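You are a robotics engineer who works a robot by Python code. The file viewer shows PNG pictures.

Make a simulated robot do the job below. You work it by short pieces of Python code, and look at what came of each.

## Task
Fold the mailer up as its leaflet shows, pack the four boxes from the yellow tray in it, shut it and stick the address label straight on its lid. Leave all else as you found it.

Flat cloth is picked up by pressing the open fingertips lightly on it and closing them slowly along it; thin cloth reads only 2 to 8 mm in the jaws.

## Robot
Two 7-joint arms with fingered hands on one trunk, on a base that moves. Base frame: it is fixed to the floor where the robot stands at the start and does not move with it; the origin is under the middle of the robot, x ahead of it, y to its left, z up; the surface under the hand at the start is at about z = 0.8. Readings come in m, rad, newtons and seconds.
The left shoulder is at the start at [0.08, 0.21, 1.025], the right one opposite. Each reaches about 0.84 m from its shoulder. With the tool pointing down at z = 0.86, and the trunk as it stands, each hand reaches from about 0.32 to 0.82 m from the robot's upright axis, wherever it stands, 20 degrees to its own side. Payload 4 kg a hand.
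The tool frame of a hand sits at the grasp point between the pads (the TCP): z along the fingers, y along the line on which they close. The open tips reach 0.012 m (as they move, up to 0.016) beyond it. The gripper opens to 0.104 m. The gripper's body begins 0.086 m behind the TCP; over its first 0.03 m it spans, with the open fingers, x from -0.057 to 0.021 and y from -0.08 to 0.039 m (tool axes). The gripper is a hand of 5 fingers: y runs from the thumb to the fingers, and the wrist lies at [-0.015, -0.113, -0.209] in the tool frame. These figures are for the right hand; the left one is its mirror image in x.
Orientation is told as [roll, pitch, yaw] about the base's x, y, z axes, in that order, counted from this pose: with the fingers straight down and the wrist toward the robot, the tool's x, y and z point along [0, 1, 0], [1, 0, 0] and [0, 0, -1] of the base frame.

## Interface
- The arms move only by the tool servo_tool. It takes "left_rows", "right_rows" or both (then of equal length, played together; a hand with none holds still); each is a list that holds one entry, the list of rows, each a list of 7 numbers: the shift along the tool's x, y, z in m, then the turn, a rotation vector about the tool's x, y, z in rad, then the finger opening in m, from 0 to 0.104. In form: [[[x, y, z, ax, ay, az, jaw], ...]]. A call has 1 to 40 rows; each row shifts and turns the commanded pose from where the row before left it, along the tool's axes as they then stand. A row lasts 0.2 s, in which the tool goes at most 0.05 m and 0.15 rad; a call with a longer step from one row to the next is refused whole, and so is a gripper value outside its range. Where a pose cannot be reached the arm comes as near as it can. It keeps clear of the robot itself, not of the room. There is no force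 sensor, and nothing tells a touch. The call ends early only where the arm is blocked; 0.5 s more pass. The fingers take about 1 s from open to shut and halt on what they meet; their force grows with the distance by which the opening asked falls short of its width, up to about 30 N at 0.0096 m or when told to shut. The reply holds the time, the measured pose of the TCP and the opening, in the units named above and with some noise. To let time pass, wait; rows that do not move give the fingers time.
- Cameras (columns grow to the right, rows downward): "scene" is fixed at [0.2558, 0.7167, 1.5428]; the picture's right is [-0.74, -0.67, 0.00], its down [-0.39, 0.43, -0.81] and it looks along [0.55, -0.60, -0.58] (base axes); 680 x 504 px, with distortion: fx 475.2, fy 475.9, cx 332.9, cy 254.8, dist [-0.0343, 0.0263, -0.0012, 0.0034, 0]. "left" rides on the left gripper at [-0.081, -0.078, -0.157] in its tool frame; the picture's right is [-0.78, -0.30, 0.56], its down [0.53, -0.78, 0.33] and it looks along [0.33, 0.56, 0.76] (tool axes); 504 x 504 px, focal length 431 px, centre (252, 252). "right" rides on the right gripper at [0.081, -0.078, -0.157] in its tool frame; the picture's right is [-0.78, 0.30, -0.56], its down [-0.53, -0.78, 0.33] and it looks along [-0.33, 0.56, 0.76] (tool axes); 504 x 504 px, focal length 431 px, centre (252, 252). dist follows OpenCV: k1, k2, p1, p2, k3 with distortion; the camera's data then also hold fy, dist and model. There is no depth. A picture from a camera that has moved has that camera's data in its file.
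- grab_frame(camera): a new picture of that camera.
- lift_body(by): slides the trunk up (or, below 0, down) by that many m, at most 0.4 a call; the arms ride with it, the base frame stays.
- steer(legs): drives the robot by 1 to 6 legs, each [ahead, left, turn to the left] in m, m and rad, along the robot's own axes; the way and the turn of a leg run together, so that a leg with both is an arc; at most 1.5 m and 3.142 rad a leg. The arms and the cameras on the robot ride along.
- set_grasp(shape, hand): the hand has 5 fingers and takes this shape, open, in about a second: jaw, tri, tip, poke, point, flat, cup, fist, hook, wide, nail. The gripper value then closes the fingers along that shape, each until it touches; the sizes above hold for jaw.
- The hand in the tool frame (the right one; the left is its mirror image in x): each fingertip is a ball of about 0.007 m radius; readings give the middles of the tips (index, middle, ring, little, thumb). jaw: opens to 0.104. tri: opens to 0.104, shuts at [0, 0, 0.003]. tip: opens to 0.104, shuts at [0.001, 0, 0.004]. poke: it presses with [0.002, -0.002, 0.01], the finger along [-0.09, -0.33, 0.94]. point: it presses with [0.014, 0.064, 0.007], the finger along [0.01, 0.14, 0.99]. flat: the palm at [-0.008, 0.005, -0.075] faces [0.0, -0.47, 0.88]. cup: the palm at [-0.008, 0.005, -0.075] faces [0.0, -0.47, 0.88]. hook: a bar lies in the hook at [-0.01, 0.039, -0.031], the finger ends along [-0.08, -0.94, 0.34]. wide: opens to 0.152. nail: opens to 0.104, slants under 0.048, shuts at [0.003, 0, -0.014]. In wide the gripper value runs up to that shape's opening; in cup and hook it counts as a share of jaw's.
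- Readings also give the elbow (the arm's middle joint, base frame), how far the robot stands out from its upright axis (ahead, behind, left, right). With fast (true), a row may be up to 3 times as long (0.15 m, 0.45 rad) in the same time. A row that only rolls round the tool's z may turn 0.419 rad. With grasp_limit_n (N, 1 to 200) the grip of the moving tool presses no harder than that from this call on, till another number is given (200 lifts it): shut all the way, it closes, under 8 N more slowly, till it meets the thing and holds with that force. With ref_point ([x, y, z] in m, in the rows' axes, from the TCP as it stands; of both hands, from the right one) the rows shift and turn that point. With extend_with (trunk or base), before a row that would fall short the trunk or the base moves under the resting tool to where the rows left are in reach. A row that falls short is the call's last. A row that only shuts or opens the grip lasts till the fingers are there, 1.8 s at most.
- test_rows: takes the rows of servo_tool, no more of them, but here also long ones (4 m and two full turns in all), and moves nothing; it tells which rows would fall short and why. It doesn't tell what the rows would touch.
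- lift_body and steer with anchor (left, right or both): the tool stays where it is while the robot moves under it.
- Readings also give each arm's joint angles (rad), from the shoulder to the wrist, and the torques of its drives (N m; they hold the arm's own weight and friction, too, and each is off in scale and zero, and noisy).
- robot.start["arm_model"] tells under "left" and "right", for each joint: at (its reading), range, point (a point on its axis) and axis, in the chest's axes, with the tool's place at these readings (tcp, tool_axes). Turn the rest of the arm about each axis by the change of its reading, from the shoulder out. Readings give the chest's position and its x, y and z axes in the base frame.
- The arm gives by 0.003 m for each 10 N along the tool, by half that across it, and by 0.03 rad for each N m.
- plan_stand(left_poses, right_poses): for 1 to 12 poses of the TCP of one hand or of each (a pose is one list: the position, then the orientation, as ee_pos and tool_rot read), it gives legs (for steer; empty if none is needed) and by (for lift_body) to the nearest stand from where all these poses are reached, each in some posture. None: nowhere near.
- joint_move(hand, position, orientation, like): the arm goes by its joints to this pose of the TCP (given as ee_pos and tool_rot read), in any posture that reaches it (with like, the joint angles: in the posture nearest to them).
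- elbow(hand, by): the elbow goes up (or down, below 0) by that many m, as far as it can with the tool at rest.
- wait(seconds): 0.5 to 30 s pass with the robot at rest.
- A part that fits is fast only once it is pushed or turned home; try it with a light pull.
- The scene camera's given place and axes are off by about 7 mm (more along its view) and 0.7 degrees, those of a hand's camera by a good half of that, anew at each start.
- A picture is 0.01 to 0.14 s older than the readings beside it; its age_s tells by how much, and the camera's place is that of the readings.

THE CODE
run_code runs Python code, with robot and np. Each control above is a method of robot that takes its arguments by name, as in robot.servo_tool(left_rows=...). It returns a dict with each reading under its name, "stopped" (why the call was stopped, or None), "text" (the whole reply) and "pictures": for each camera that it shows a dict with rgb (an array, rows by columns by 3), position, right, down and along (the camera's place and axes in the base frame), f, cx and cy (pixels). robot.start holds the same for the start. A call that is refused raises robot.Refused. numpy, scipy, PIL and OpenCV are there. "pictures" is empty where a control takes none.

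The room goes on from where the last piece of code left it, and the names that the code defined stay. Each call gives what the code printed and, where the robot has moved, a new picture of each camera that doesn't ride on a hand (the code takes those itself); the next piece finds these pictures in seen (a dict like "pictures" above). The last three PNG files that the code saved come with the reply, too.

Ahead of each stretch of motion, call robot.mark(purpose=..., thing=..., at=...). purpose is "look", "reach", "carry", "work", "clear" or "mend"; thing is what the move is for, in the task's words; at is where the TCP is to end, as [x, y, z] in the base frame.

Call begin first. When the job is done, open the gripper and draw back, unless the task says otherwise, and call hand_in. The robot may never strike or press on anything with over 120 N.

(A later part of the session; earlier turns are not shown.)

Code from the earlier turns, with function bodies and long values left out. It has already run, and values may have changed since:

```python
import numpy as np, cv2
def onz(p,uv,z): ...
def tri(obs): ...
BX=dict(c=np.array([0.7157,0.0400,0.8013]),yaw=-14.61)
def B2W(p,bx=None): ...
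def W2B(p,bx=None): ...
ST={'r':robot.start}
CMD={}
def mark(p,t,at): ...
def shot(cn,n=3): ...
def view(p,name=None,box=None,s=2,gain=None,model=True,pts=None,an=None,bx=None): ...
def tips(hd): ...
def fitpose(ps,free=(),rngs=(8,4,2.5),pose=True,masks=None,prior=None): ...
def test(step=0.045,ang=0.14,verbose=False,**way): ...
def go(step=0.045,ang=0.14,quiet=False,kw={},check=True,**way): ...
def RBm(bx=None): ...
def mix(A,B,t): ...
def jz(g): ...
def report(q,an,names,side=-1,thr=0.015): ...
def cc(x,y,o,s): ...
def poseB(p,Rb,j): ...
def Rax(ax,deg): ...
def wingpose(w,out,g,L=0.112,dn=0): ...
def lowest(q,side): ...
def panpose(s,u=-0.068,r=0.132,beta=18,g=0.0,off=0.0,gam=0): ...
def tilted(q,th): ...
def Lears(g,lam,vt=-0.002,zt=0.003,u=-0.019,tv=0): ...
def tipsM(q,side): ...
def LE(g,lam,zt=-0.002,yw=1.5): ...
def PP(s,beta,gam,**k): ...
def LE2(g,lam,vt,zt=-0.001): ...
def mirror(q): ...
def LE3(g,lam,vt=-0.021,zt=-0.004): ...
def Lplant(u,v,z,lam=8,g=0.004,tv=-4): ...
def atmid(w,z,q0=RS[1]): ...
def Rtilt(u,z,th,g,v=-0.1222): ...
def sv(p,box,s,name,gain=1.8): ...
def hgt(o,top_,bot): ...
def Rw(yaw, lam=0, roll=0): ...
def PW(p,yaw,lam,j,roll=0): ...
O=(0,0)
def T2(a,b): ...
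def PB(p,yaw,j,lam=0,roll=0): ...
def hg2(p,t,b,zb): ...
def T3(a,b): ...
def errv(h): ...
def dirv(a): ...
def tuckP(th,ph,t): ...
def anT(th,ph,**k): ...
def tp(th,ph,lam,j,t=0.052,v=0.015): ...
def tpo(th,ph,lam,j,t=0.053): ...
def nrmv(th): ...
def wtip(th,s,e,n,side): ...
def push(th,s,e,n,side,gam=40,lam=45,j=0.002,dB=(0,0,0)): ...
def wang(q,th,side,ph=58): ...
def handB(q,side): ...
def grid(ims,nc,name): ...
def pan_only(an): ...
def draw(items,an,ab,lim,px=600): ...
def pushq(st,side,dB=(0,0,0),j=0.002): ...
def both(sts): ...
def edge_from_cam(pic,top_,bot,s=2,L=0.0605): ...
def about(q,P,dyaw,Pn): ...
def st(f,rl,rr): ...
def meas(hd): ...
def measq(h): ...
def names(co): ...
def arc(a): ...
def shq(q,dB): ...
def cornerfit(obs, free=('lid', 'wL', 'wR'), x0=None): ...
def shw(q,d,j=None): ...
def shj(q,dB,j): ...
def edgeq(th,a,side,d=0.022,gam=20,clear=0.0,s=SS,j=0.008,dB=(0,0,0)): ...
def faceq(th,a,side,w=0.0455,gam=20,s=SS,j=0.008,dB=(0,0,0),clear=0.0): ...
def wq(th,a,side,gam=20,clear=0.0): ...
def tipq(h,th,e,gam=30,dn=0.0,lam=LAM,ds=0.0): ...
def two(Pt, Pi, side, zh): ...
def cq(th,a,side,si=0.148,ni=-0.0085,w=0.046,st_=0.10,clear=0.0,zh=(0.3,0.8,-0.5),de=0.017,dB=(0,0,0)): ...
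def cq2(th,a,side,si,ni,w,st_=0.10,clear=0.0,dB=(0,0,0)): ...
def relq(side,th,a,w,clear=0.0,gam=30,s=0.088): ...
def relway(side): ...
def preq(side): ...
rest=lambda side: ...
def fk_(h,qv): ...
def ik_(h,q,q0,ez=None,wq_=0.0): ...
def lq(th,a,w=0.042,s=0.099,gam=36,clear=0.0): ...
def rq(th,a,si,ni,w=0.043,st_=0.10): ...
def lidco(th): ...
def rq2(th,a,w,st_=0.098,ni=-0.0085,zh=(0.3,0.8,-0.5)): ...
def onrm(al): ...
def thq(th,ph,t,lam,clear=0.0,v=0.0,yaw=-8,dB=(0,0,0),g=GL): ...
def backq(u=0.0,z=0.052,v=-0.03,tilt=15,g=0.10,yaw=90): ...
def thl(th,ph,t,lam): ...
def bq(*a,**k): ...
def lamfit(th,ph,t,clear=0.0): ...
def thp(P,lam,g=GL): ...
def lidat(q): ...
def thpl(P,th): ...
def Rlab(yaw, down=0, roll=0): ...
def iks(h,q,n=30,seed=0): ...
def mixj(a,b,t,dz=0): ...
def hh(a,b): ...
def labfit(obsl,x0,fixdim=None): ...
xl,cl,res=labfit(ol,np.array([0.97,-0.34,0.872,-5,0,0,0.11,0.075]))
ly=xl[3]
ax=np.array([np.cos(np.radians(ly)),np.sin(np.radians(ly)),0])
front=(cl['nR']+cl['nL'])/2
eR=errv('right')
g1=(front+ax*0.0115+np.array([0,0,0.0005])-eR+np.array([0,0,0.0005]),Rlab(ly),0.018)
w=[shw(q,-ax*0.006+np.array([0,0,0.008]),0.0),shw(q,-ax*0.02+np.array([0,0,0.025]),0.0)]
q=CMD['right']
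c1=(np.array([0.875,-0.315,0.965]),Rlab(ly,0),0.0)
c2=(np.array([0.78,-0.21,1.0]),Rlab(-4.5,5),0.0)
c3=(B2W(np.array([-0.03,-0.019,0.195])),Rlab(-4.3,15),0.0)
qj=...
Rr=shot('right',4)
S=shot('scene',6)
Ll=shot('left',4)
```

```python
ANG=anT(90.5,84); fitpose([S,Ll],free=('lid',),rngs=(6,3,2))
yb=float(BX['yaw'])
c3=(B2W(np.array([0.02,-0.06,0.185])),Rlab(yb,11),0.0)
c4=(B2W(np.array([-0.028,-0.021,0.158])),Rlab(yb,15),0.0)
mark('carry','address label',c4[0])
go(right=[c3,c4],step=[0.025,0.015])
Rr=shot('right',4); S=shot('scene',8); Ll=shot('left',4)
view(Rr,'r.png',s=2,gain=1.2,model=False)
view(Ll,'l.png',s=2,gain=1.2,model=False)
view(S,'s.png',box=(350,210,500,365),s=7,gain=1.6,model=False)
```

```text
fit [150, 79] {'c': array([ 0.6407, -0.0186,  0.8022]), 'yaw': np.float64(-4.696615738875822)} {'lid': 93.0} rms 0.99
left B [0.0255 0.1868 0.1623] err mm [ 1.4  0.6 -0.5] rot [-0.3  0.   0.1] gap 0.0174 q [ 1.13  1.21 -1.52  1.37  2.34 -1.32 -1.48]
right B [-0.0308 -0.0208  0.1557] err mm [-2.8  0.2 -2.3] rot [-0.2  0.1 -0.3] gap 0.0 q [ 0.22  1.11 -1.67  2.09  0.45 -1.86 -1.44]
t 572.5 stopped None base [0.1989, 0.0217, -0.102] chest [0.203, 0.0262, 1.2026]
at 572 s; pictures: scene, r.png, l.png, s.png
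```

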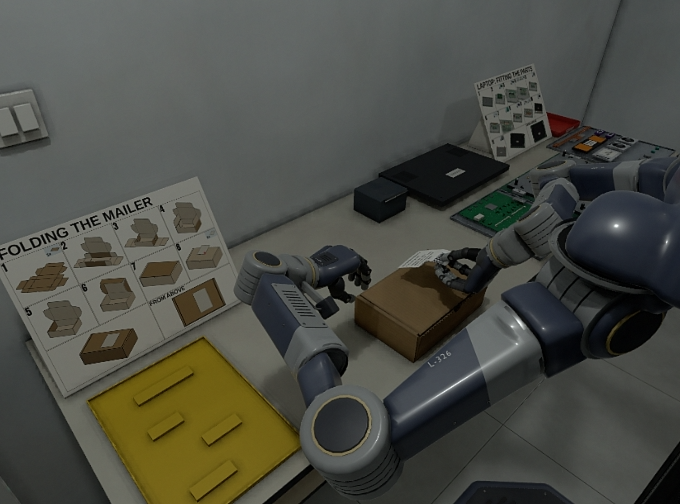

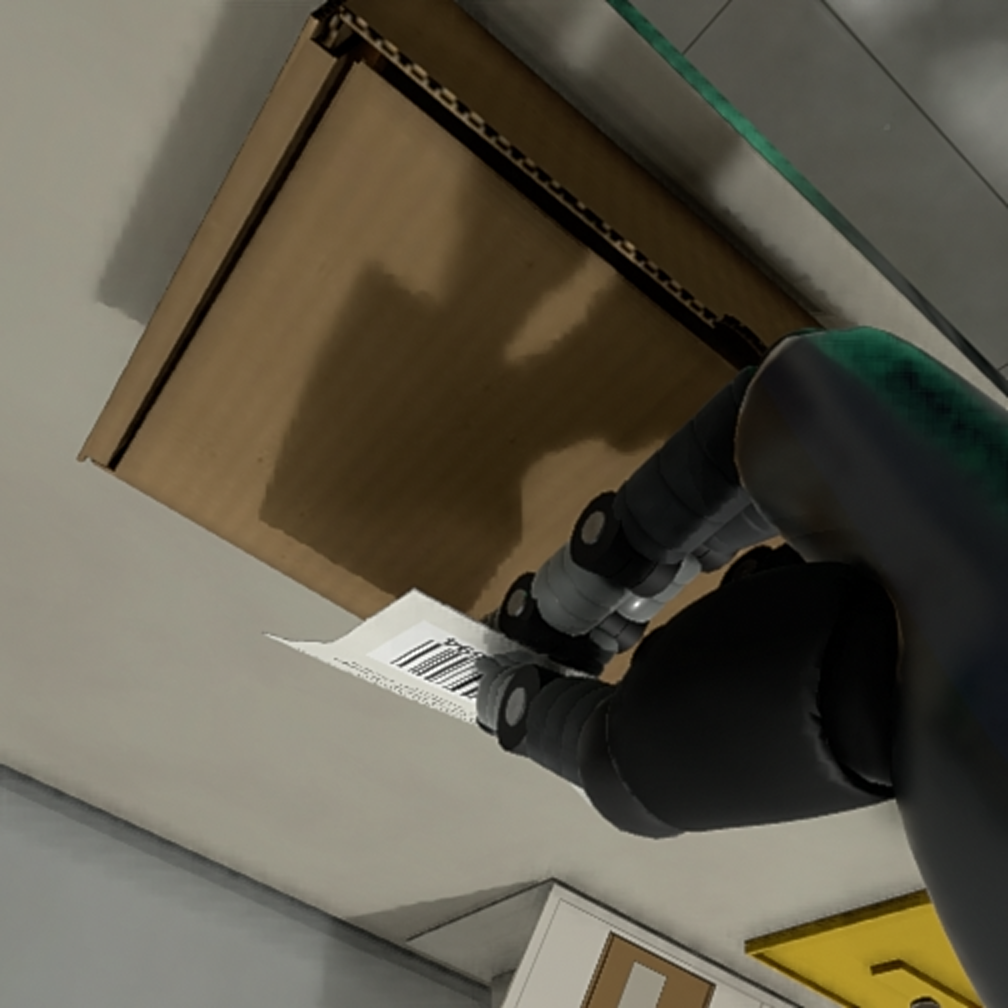

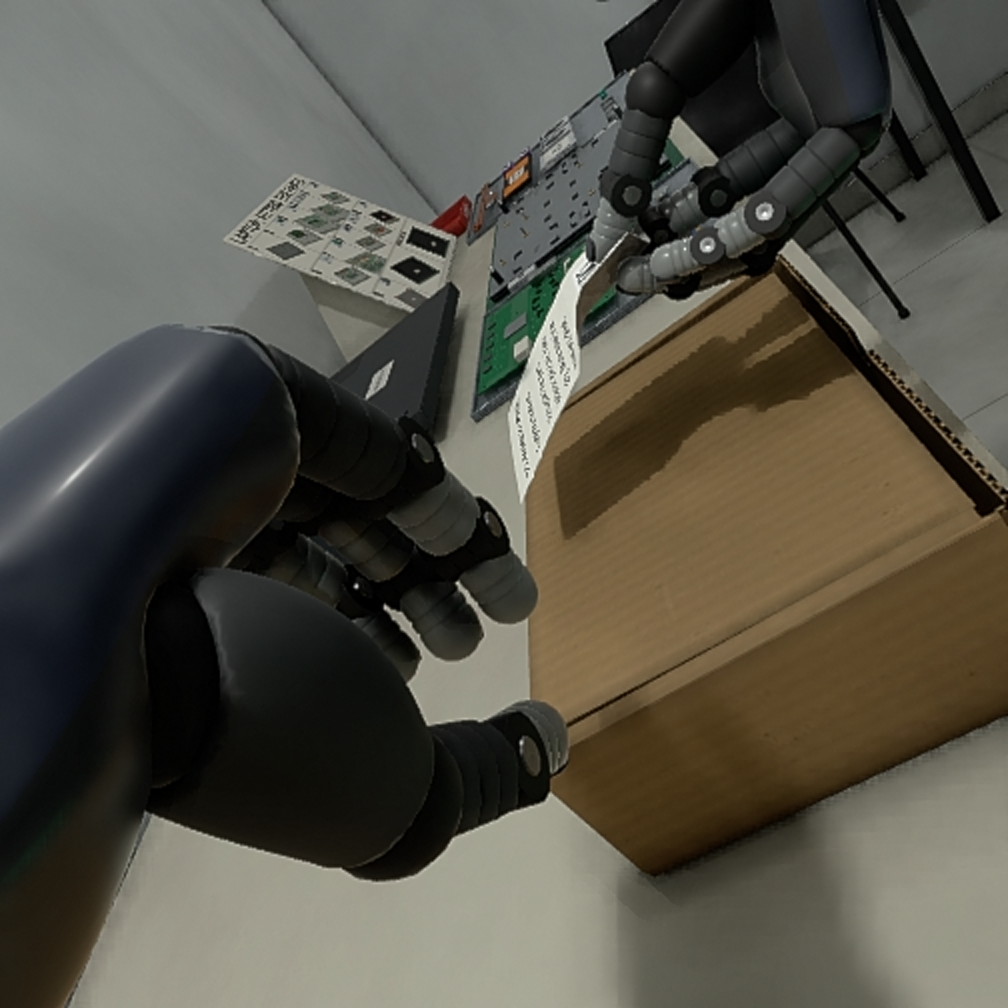

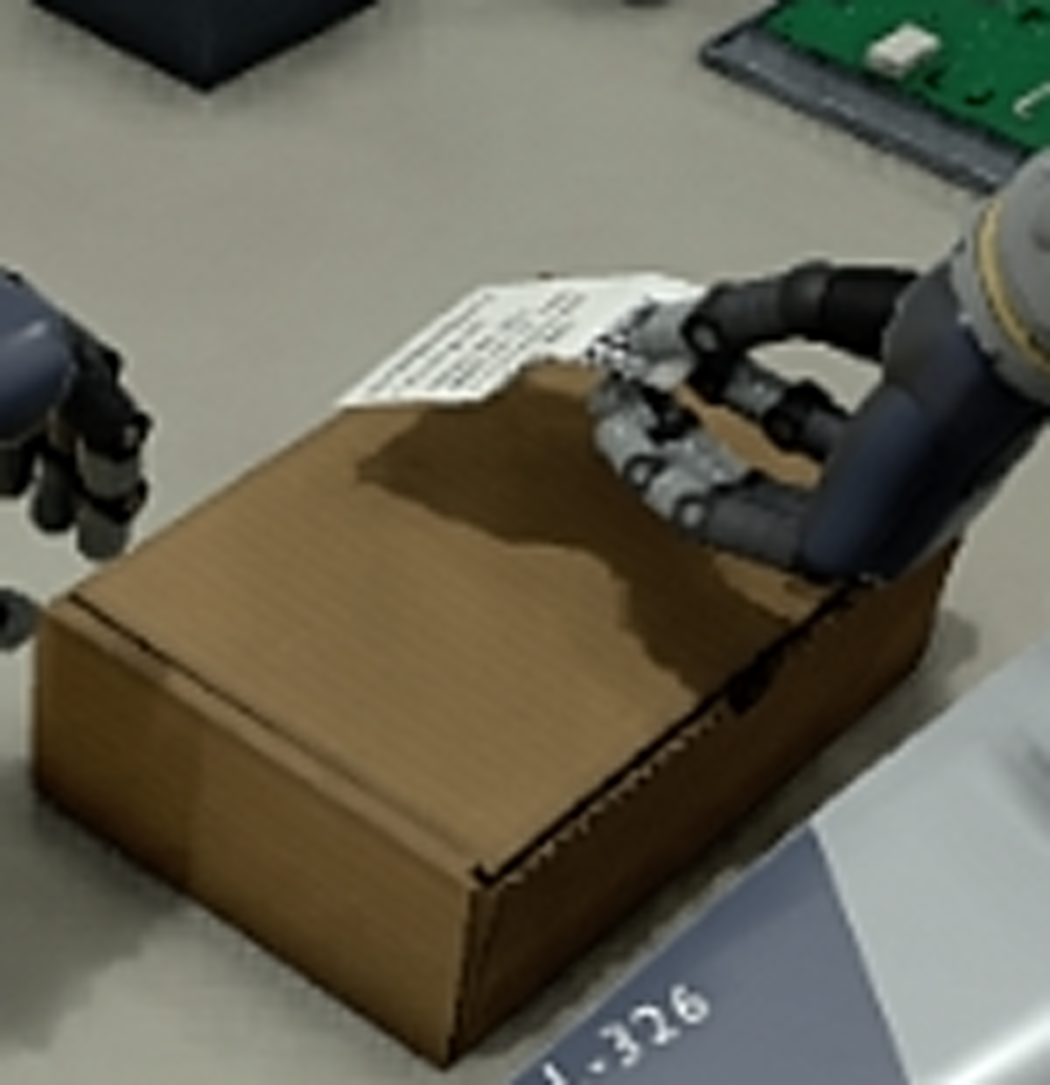

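```python
Rr=shot('right',8); S=shot('scene',12); Ll=shot('left',8)
fitpose([S,Ll,Rr],free=('lid','f'),rngs=(6,3,2))
view(Ll,'l.png',box=(230,100,350,280),s=6,gain=1.2,model=False)
view(S,'s.png',box=(392,240,462,285),s=16,gain=1.5,model=False)
view(Rr,'r.png',s=2,gain=1.3)
```

```text
fit [120, 103, 65] {'c': array([ 0.6404, -0.0204,  0.8022]), 'yaw': np.float64(-4.402904317833614)} {'lid': 93.0, 'f': 88.0} rms 1.13
at 572 s; pictures: l.png, s.png, r.png
```

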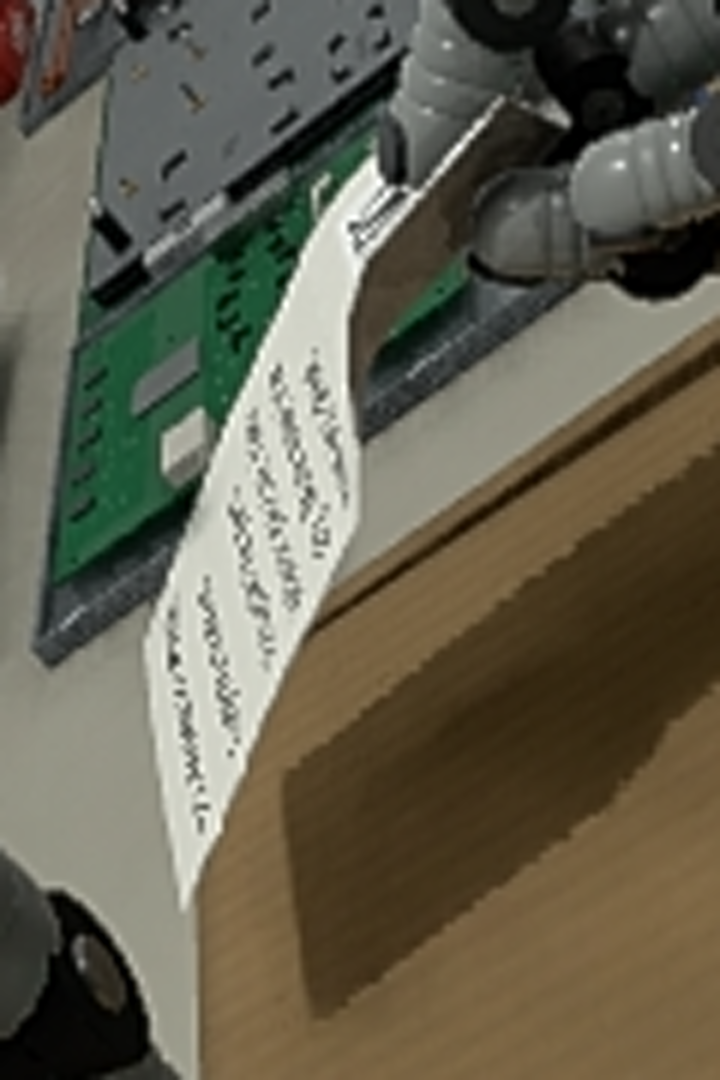

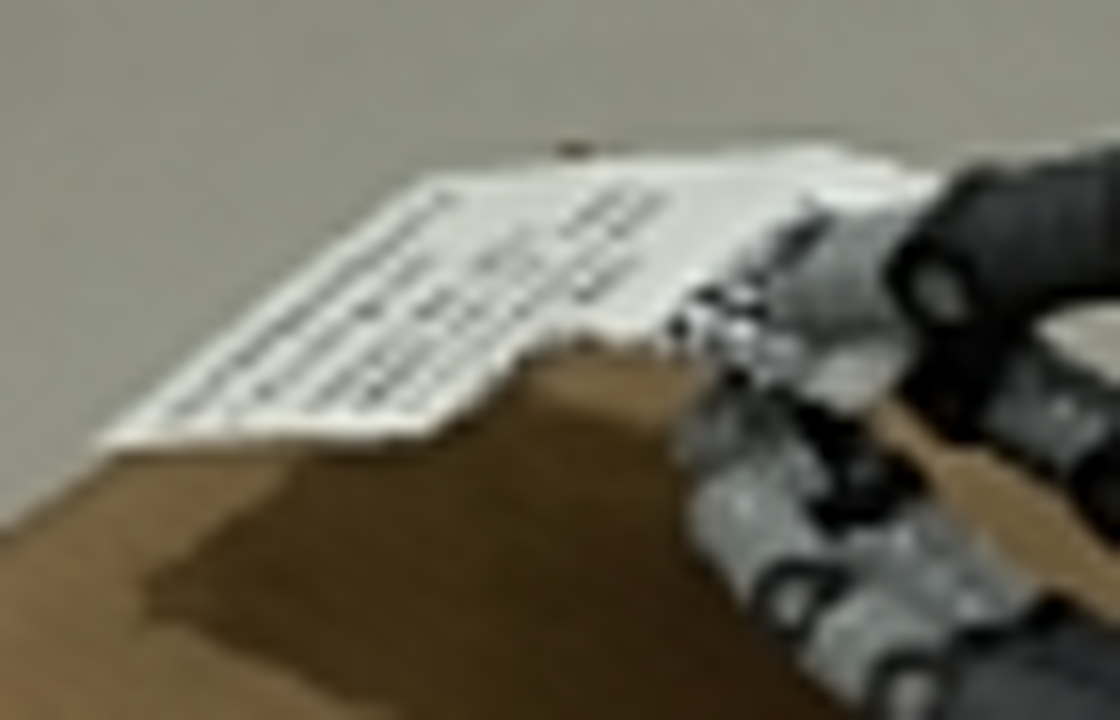

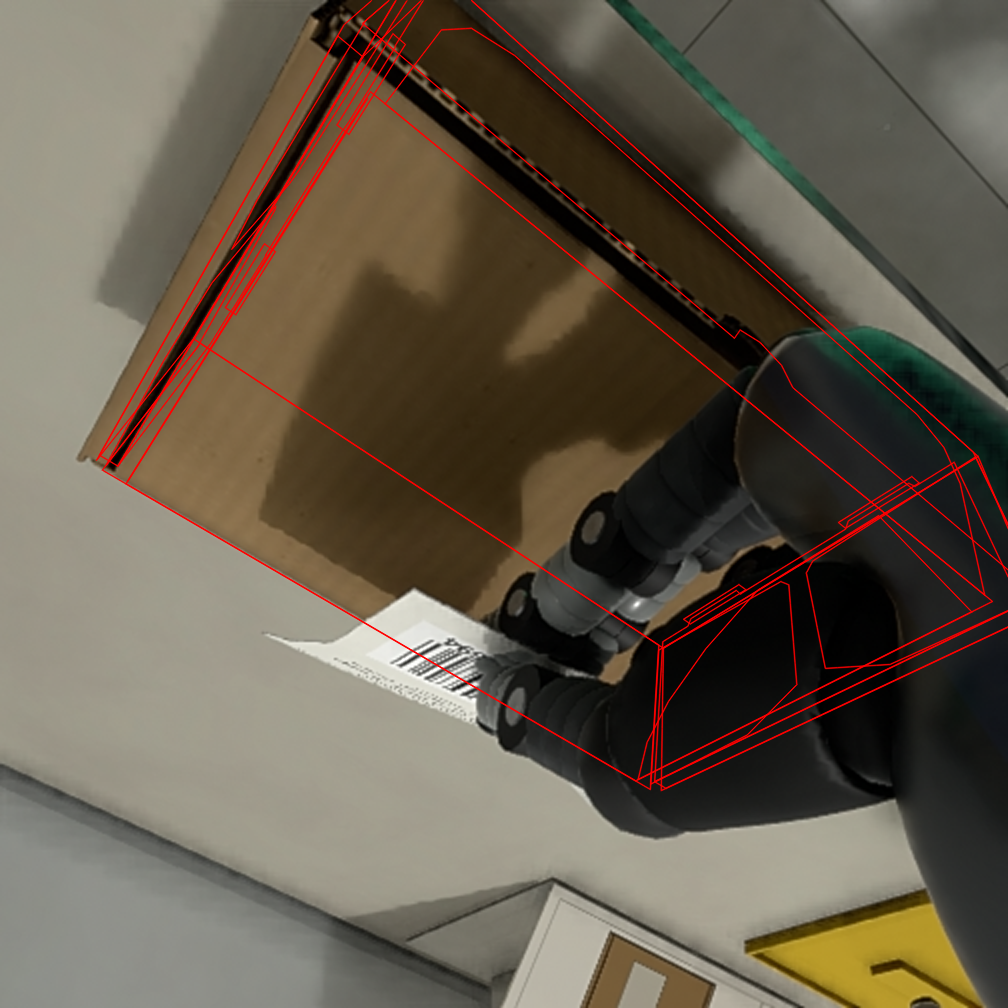

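```python
oL=(230,100); oS=(392,240)
fL,e1=tri([(Ll,cc(185,912,oL,6)),(S,cc(88,446,oS,16))])
fR,e2=tri([(Ll,cc(143,640,oL,6)),(S,cc(420,175,oS,16)),(Rr,cc(262,633,O,2))])
fR2,e3=tri([(Ll,cc(143,640,oL,6)),(S,cc(420,175,oS,16))])
print('fL',np.round(W2B(fL),4),e1,'fR',np.round(W2B(fR),4),e2,np.round(W2B(fR2),4),e3,np.linalg.norm(fL-fR))
mL,e=tri([(Ll,cc(360,522,oL,6)),(S,cc(428,435,oS,16))]); print('left edge mid',np.round(W2B(mL),4),e)
zl=0.8022+0.0773
for nm,p,px in [('R lid front-right',Rr,(357,63)),('R lid back-right',Rr,(115,470)),('R lid front pt',Rr,(735,366)),('R back pt',Rr,(362,618)),('L back-right',Ll,(526,440)),('L back-left',Ll,(533,690)),('L front-right',Ll,(772,275)),('L front-left',Ll,(985,512))]:
    print(nm,np.round(W2B(onz(p,cc(*px,O,2),zl)),4))
# shadow of the label on the lid
for nm,px in [('shadow fR',(283,772)),('shadow fL',(313,1020))]: print(nm,np.round(W2B(onz(Ll,cc(*px,oL,6),zl)),4))
for nm,px in [('shadow fR (R)',(259,517)),('shadow nR (R)',(369,262)),('shadow far pt',(400,596))]: print(nm,np.round(W2B(onz(Rr,cc(*px,O,2),zl)),4))
```

```text
fL [0.061  0.0189 0.1085] [9.704608860269857e-06, 9.704608860208345e-06] fR [ 0.0632 -0.057   0.1163] [0.0005611005778679127, 0.0007034176809146378, 0.00029790579284243954] [ 0.0619 -0.0542  0.1179] [5.3871277795885124e-05, 5.387127779568546e-05] 0.07637271362350005
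left edge mid [0.0062 0.0206 0.1414] [0.00022222222934916103, 0.00022222222934917366]
R lid front-right [-0.0776 -0.1197  0.0773]
R lid back-right [ 0.0798 -0.1195  0.0773]
R lid front pt [-0.0796 -0.0056  0.0773]
R back pt [ 0.0814 -0.0229  0.0773]
L back-right [ 0.0816 -0.1098  0.0773]
L back-left [0.0808 0.0913 0.0773]
L front-right [-0.0751 -0.1009  0.0773]
L front-left [-0.0787  0.1233  0.0773]
shadow fR [ 0.0633 -0.0685  0.0773]
shadow fL [0.0614 0.0098 0.0773]
shadow fR (R) [ 0.0634 -0.0743  0.0773]
shadow nR (R) [-0.0396 -0.0935  0.0773]
shadow far pt [ 0.0608 -0.0195  0.0773]
at 572 s; pictures: none, as the robot has not moved
```

```python
qm=measq('right'); qc=CMD['right']
Fm=(fL+fR)/2
ub=RBm()[:,0]
Rc=Rax((0,0,1),-1.1)@Rax(ub,5.0)
Ft=B2W(np.array([0.059,-0.019,0.087]))
p_new=Ft+Rc@(qm[0]-Fm)
q5=(p_new-(qm[0]-qc[0]),Rc@qc[1],0.0)
print(np.round(W2B(p_new),4), report((p_new,q5[1],0.0),ANG,['lid','f'],-1,0.03))
mark('carry','address label',p_new)
go(right=[q5],step=0.008,ang=0.04)
Rr=shot('right',6); S=shot('scene',12); Ll=shot('left',8)
view(Ll,'l.png',box=(240,110,360,290),s=6,gain=1.2,model=False)
view(S,'s.png',box=(392,245,462,290),s=16,gain=1.5,model=False)
view(Rr,'r.png',s=2,gain=1.3,model=False)
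```

```text
[-0.0339 -0.0207  0.1301] i[lid:25@8 f:26@9] m[lid:26@8 f:28@9] r[lid:29@8]
left B [0.0265 0.1884 0.1624] err mm [ 1.3  0.5 -0.4] rot [-0.3  0.   0.1] gap 0.0174 q [ 1.13  1.21 -1.52  1.37  2.34 -1.32 -1.48]
right B [-0.0323 -0.0193  0.1317] err mm [-1.2  1.6 -0.7] rot [-0.4  0.1  0.1] gap 0.0 q [ 0.3   1.05 -1.76  2.1   0.36 -1.74 -1.4 ]
t 573.8 stopped None base [0.1989, 0.0217, -0.102] chest [0.2029, 0.0261, 1.2027]
at 574 s; pictures: scene, l.png, s.png, r.png
```

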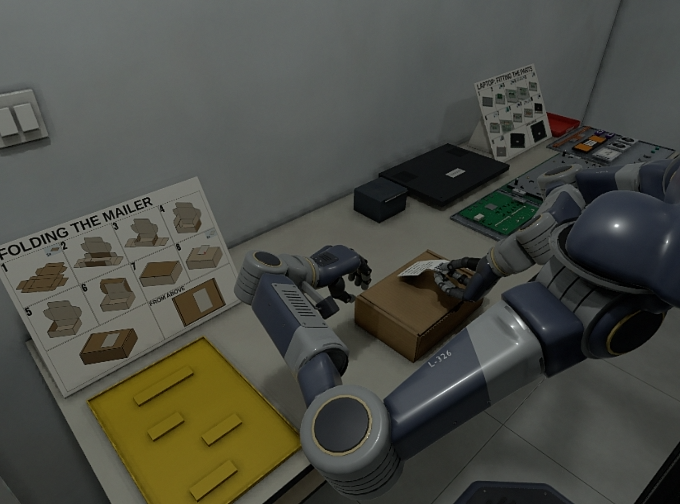

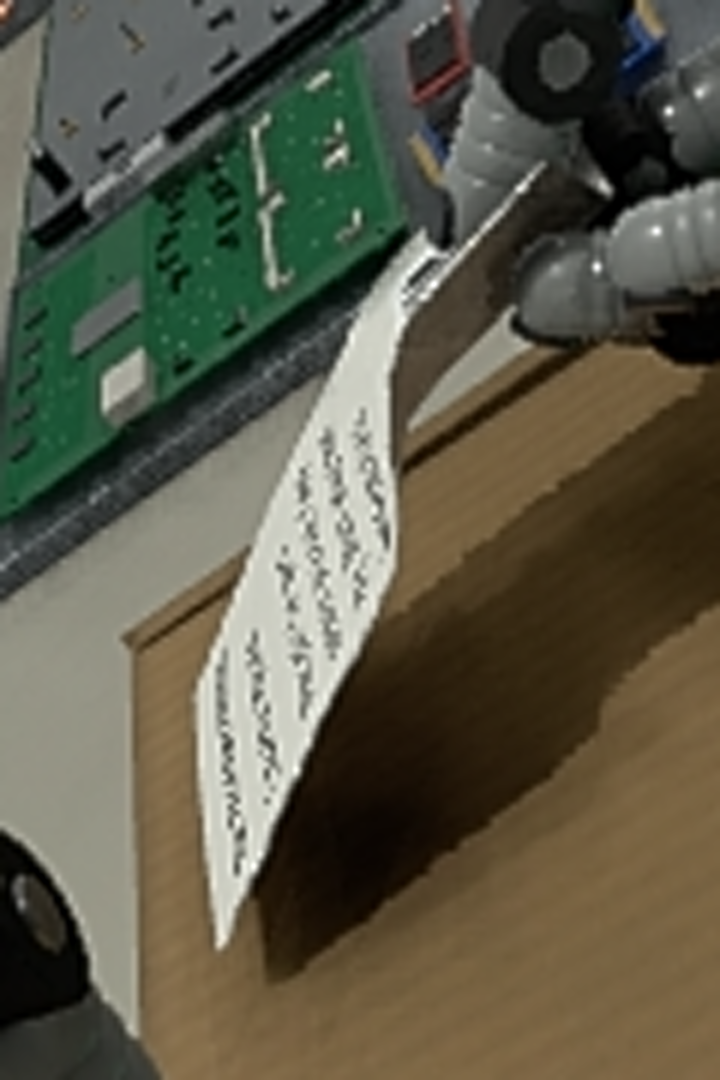

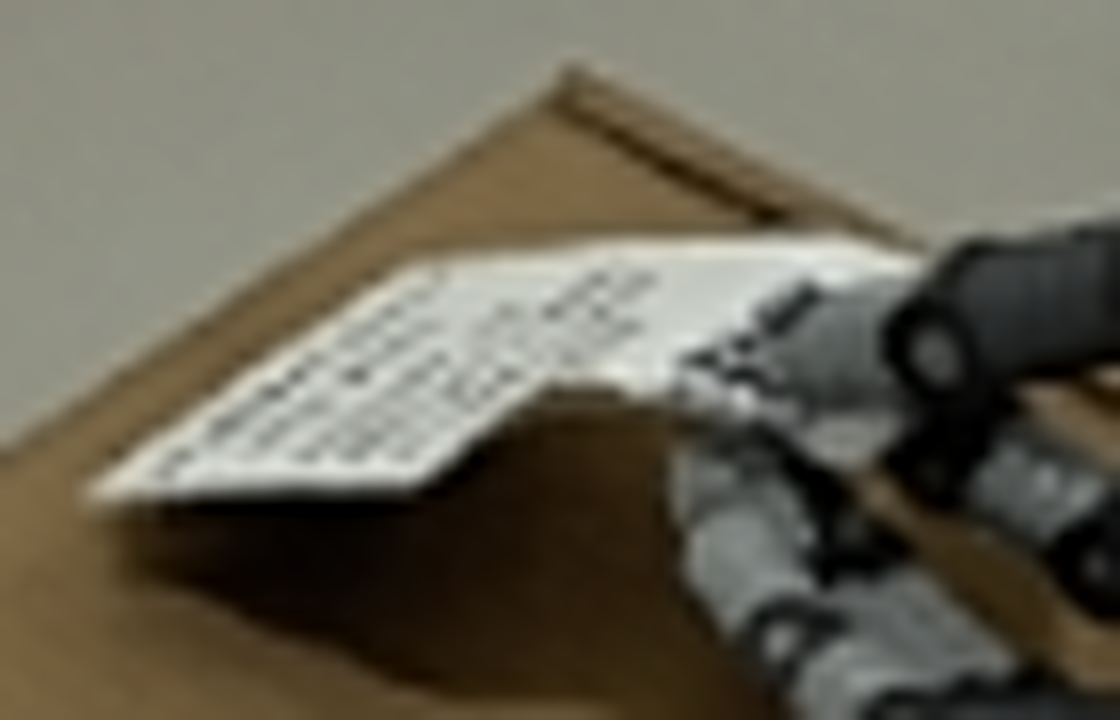

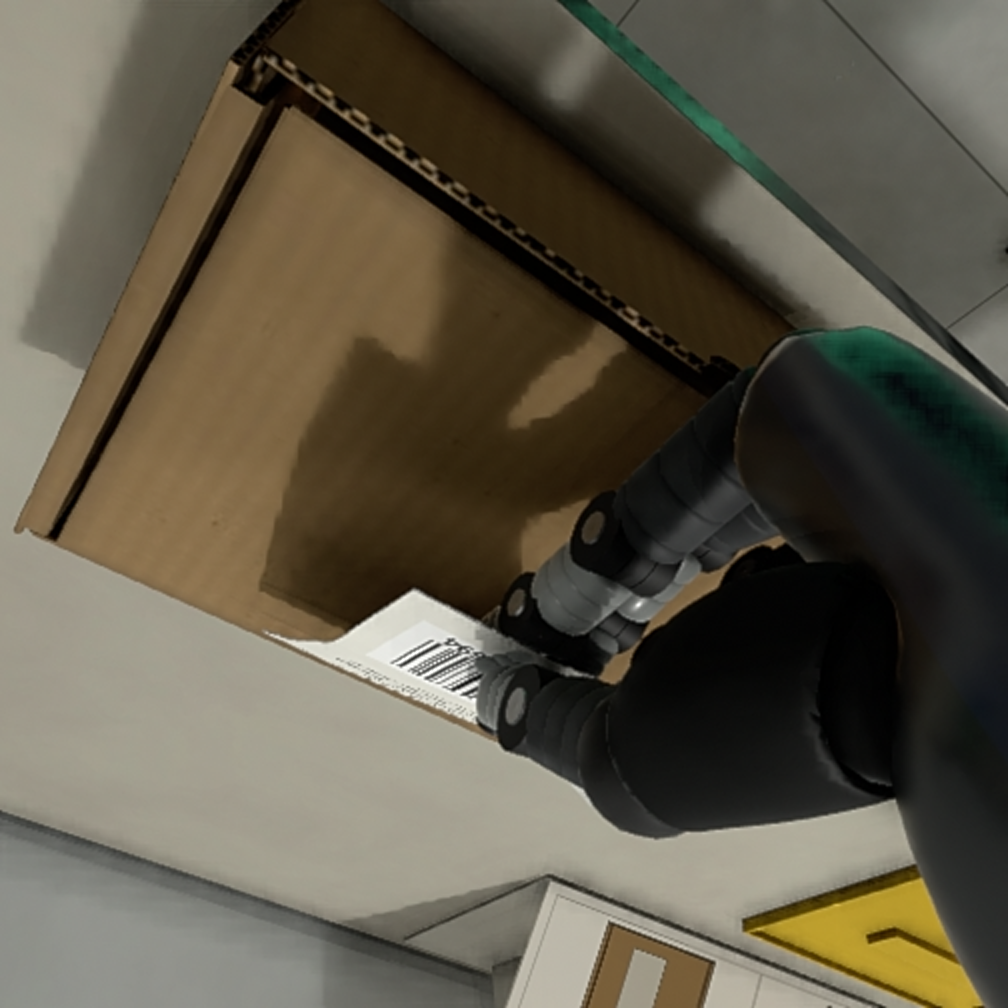

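```python
oL=(240,110); oS=(392,245)
fL,e1=tri([(Ll,cc(219,953,oL,6)),(S,cc(75,498,oS,16))])
fR,e2=tri([(Ll,cc(195,690,oL,6)),(S,cc(408,260,oS,16))])
fR3,e3=tri([(Ll,cc(195,690,oL,6)),(S,cc(408,260,oS,16)),(Rr,cc(262,633,O,2))])
print('fL',np.round(W2B(fL),4),e1,'fR',np.round(W2B(fR),4),e2,np.round(W2B(fR3),4),np.linalg.norm(fL-fR))
for nm,p,px in [('R lid back-right',Rr,(57,541)),('R back pt',Rr,(485,735)),('shadow fR',Rr,(258,588)),('shadow far',Rr,(345,628)),('R front-right',Rr,(286,107)),('R front',Rr,(712,400))]:
    print(nm,np.round(W2B(onz(p,cc(*px,O,2),zl)),4))
for nm,px in [('shadow fL',(270,985)),('back R',(133,655)),('back L',(140,1030))]: print(nm,np.round(W2B(onz(Ll,cc(*px,oL,6),zl)),4))
for nm,px in [('back R',(553,108)),('back L',(0,462))]: print(nm,np.round(W2B(onz(S,cc(*px,oS,16),zl)),4))
hov=PB((0.049,-0.014,0.115),-88,0.036,4); pr=PB((0.049,-0.019,0.0865),-88,0.036,2)
print({k:np.round(v[0],4) for k,v in handB(pr,1).items() if k in 'imrlt'})
qR6=shw(CMD['right'],np.array([0,0,-0.016])-ub*0.002,0.0)
print(hh(hov,qR6),hh(pr,qR6))
midL=mixj(CMD['left'],hov,0.6,0.012)
print(test(left=[midL,hov,pr],right=[None,qR6,None],verbose=True))
```

```text
fL [0.0603 0.02   0.087 ] [0.00034706878034851136, 0.00034706878034809817] fR [ 0.0595 -0.0531  0.0908] [5.721181201704774e-06, 5.721181201729986e-06] [ 0.0609 -0.0555  0.0899] 0.07318826369741425
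R lid back-right [ 0.0818 -0.1184  0.0773]
R back pt [0.082  0.0395 0.0773]
shadow fR [ 0.0605 -0.062   0.0773]
shadow far [ 0.0599 -0.0315  0.0773]
R front-right [-0.077  -0.1191  0.0773]
R front [-0.0789 -0.009   0.0773]
shadow fL [0.0587 0.0185 0.0773]
back R [ 0.0827 -0.1133  0.0773]
back L [0.0826 0.009  0.0773]
back R [ 0.0788 -0.1155  0.0773]
back L [0.0799 0.0114 0.0773]
{'i': array([ 0.0439, -0.0444,  0.0803,  0.007 ]), 'm': array([ 0.0609, -0.0439,  0.0793,  0.007 ]), 'r': array([ 0.0779, -0.0431,  0.0833,  0.007 ]), 'l': array([ 0.0928, -0.04  ,  0.1013,  0.007 ]), 't': array([0.0481, 0.0068, 0.0796, 0.007 ])}
0.061222932020715194 0.05862220169941303
6 rows: every row is in reach
True
at 574 s; pictures: scene
```

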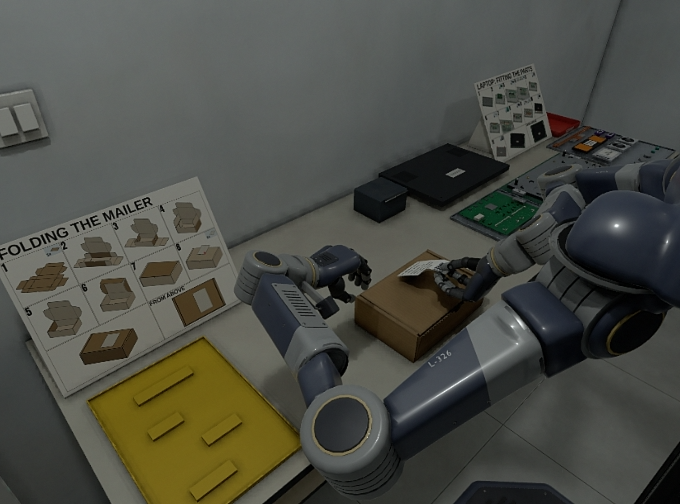

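```python
qRh=shw(CMD['right'],np.array([0,0,-0.008])-ub*0.0005,0.0)
hov=PB((0.049,-0.017,0.118),-88,0.036,3)
mark('carry','address label',qR6[0])
go(left=[midL,hov],right=[qRh,qR6],step=[0.03,0.018],ang=0.1)
Rr=shot('right',4); S=shot('scene',6); Ll=shot('left',4)
view(Ll,'l.png',s=2,gain=1.3,model=False)
view(S,'s.png',box=(350,210,500,365),s=7,gain=1.6,model=False)
view(Rr,'r.png',s=2,gain=1.3,model=False)
print(np.round([W2B(p) for p in tips('left')],4))
```

```text
left B [ 0.0514 -0.0161  0.1173] err mm [ 2.4  0.9 -0.7] rot [0.1 0.1 0.1] gap 0.0354 q [ 0.45  1.48 -1.74  1.38  2.   -0.83 -0.8 ]
right B [-0.0342 -0.0226  0.1155] err mm [-1.1 -1.8 -0.9] rot [-0.4  0.1  0.1] gap 0.0 q [ 0.32  1.03 -1.82  2.08  0.31 -1.71 -1.37]
t 576.3 stopped None base [0.1989, 0.0217, -0.102] chest [0.2045, 0.0258, 1.2023]
[[ 0.0463 -0.041   0.1141]
 [ 0.0628 -0.0409  0.1139]
 [ 0.0795 -0.04    0.1178]
 [ 0.0942 -0.0421  0.1309]
 [ 0.0502  0.0098  0.1129]]
at 576 s; pictures: scene, l.png, s.png, r.png
```

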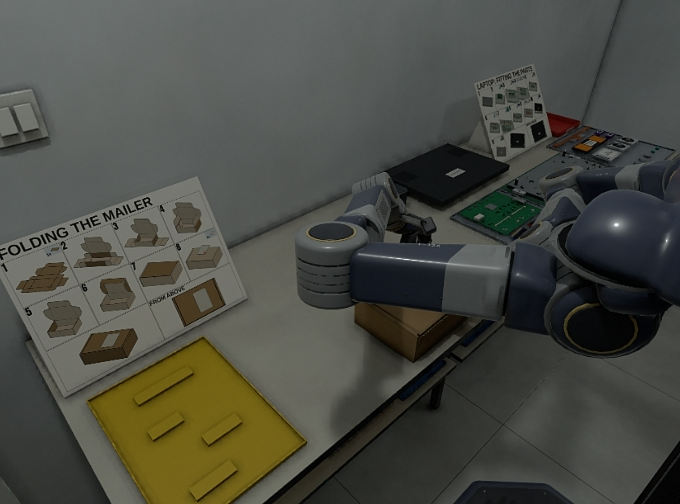

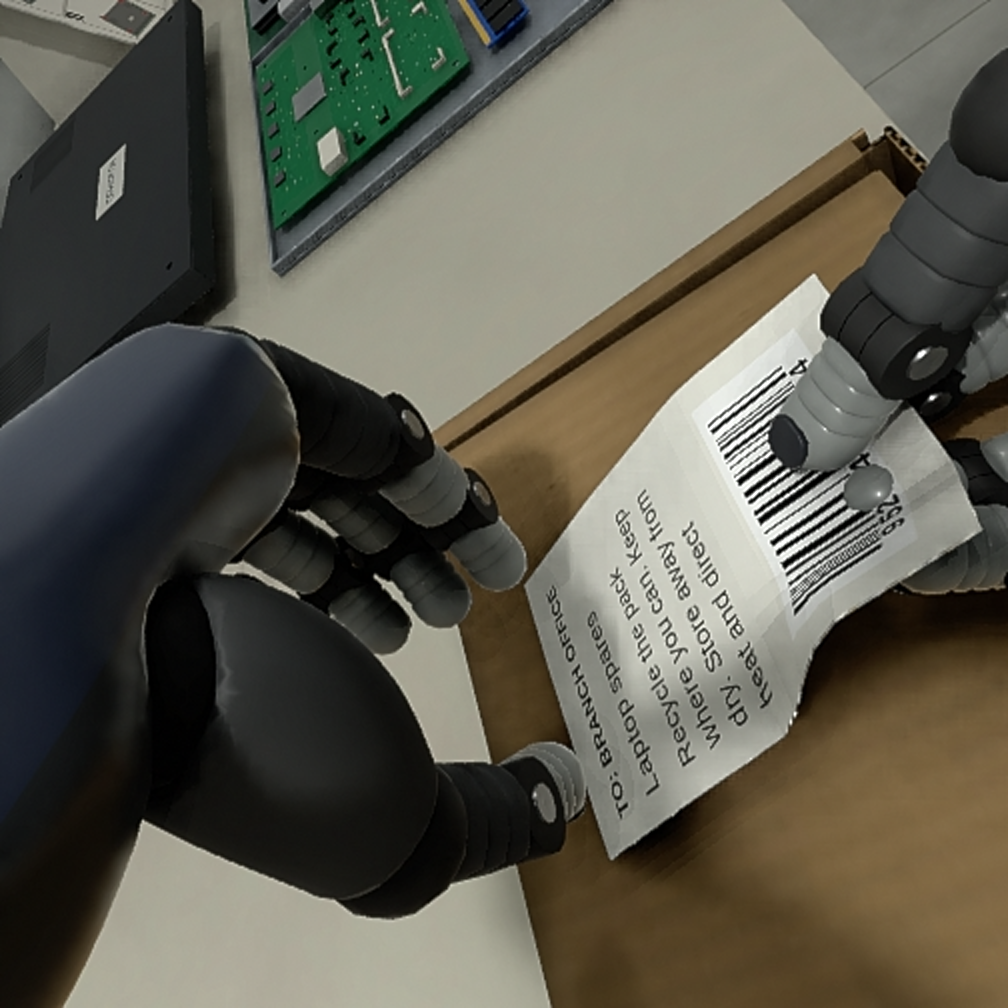

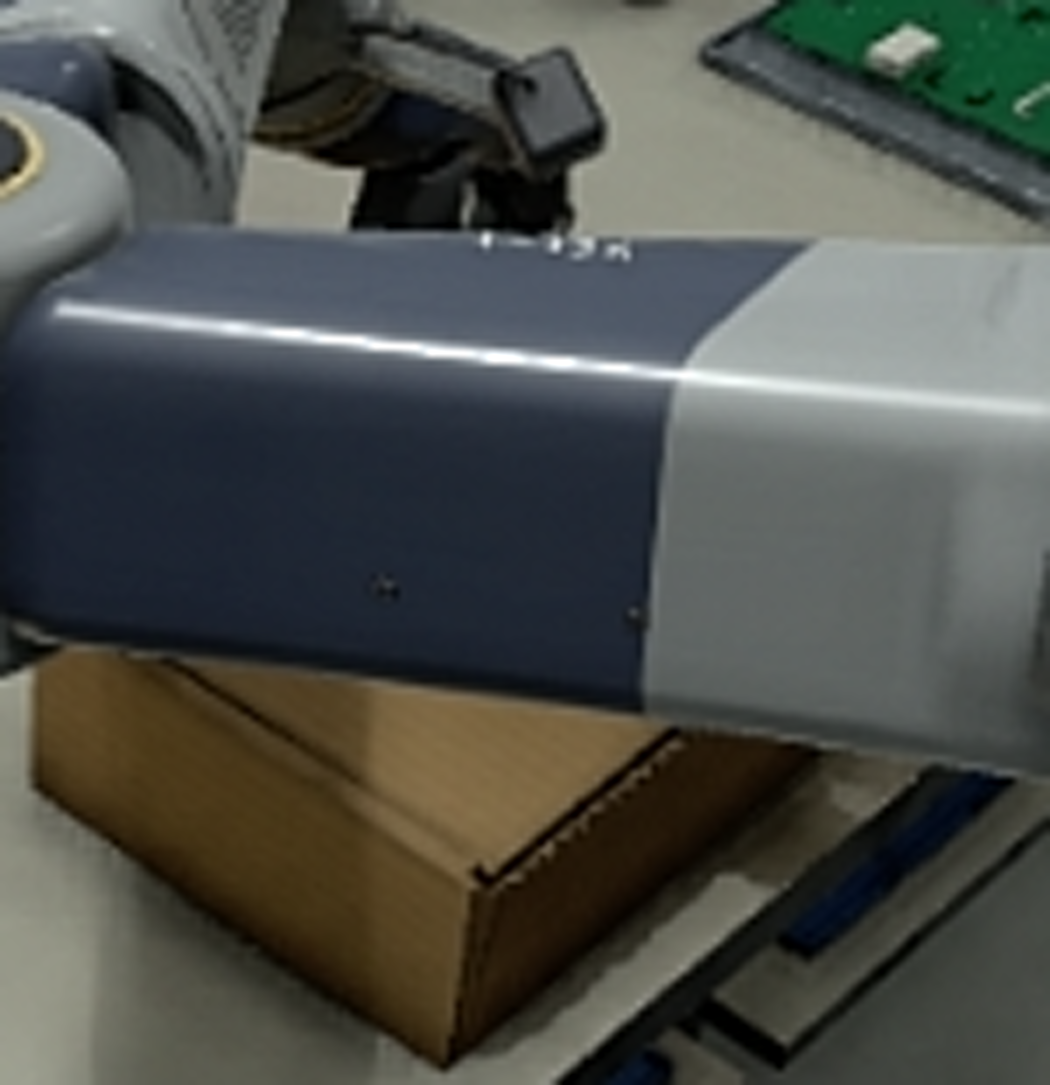

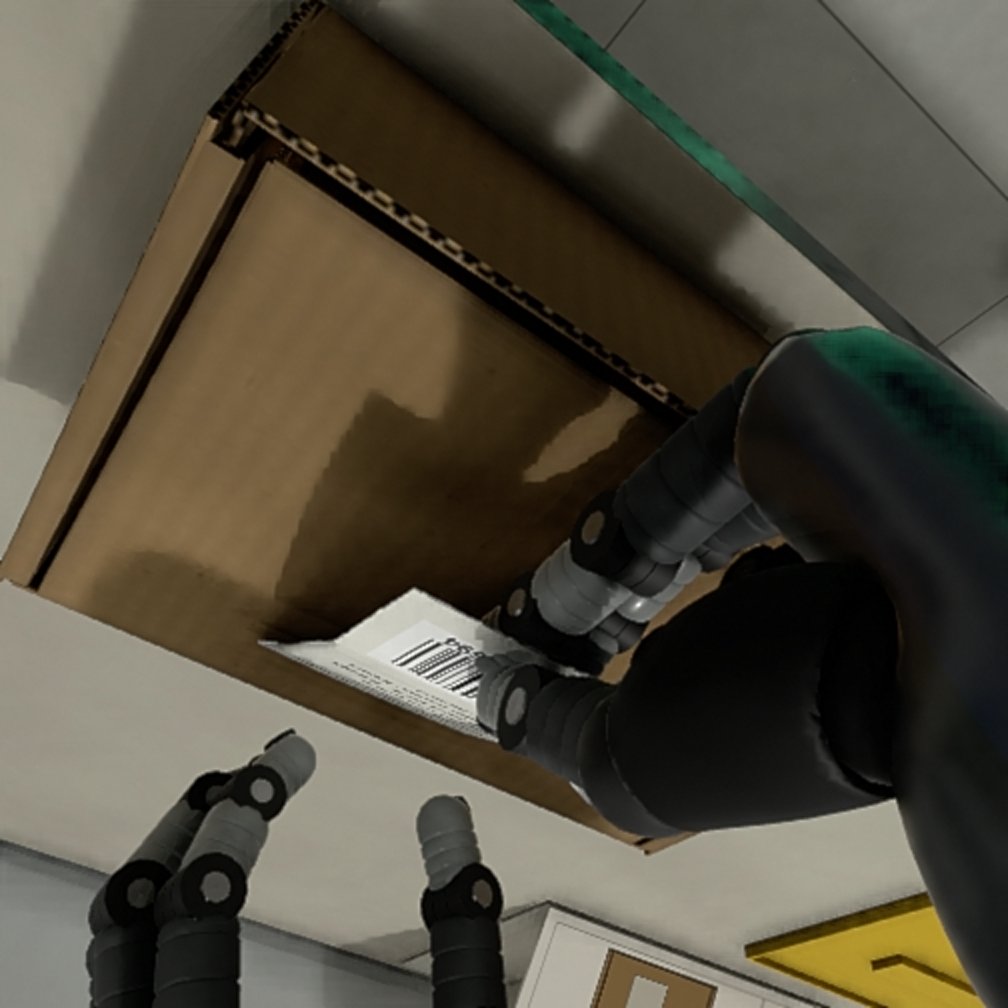

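```python
for nm,px in [('fR',(525,586)),('fL',(612,860)),('back1',(460,630)),('back2',(552,1005)),('rt1',(440,460)),('rt2',(880,170))]:
    print(nm,np.round(W2B(onz(Ll,cc(*px,O,2),zl)),4))
print('fR right cam',np.round(W2B(onz(Rr,cc(256,641,O,2),zl)),4), tri([(Ll,cc(525,586,O,2)),(Rr,cc(256,641,O,2))]))
print(np.round(W2B(tri([(Ll,cc(525,586,O,2)),(Rr,cc(256,641,O,2))])[0]),4), np.round(W2B(tri([(Ll,cc(815,273,O,2)),(Rr,cc(414,588,O,2))])[0]),4))
```

```text
fR [ 0.0588 -0.0553  0.0773]
fL [0.0579 0.0204 0.0773]
back1 [ 0.0829 -0.0537  0.0773]
back2 [0.0826 0.0435 0.0773]
rt1 [ 0.0751 -0.1139  0.0773]
rt2 [-0.0756 -0.1106  0.0773]
fR right cam [ 0.0586 -0.0597  0.0773] (array([ 0.6969, -0.0832,  0.8767]), [0.0011494312855642496, 0.001149431285564201])
[ 0.0612 -0.0583  0.0745] [-0.0441 -0.0586  0.1196]
at 576 s; pictures: none, as the robot has not moved
```

```python
p1=PB((0.0455,-0.019,0.096),-88,0.036,2); pr=PB((0.0455,-0.019,0.0845),-88,0.036,1)
mark('work','address label',pr[0])
go(left=[p1,pr],step=[0.011,0.005])
Rr=shot('right',4); Ll=shot('left',4)
view(Ll,'l.png',s=2,gain=1.3,model=False)
view(Rr,'r.png',s=2,gain=1.3,model=False)
print(np.round([W2B(p) for p in tips('left')],4),ST['r']['right_fingertips'])
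```

```text
left B [ 0.047  -0.0194  0.0873] err mm [ 1.5 -0.4  2.8] rot [0.  0.2 0.3] gap 0.037 q [ 0.42  1.44 -1.8   1.35  1.96 -0.78 -0.79]
right B [-0.0344 -0.0221  0.115 ] err mm [-1.3 -1.2 -1.4] rot [-0.4  0.2  0.1] gap 0.0 q [ 0.32  1.02 -1.83  2.07  0.31 -1.7  -1.37]
t 578.0 stopped None base [0.1989, 0.0217, -0.102] chest [0.2037, 0.026, 1.2066]
[[ 0.0419 -0.0443  0.0833]
 [ 0.0584 -0.044   0.0831]
 [ 0.0751 -0.0433  0.0869]
 [ 0.0899 -0.0457  0.1   ]
 [ 0.0443  0.0068  0.0842]] [[0.0073, 0.0035, 0.0042], [-0.0104, 0.0044, 0.0035], [-0.0268, -0.0003, 0.0009], [-0.0429, 0.0021, -0.0121], [-0.0005, -0.007, 0.0027]]
at 578 s; pictures: scene, l.png, r.png
```

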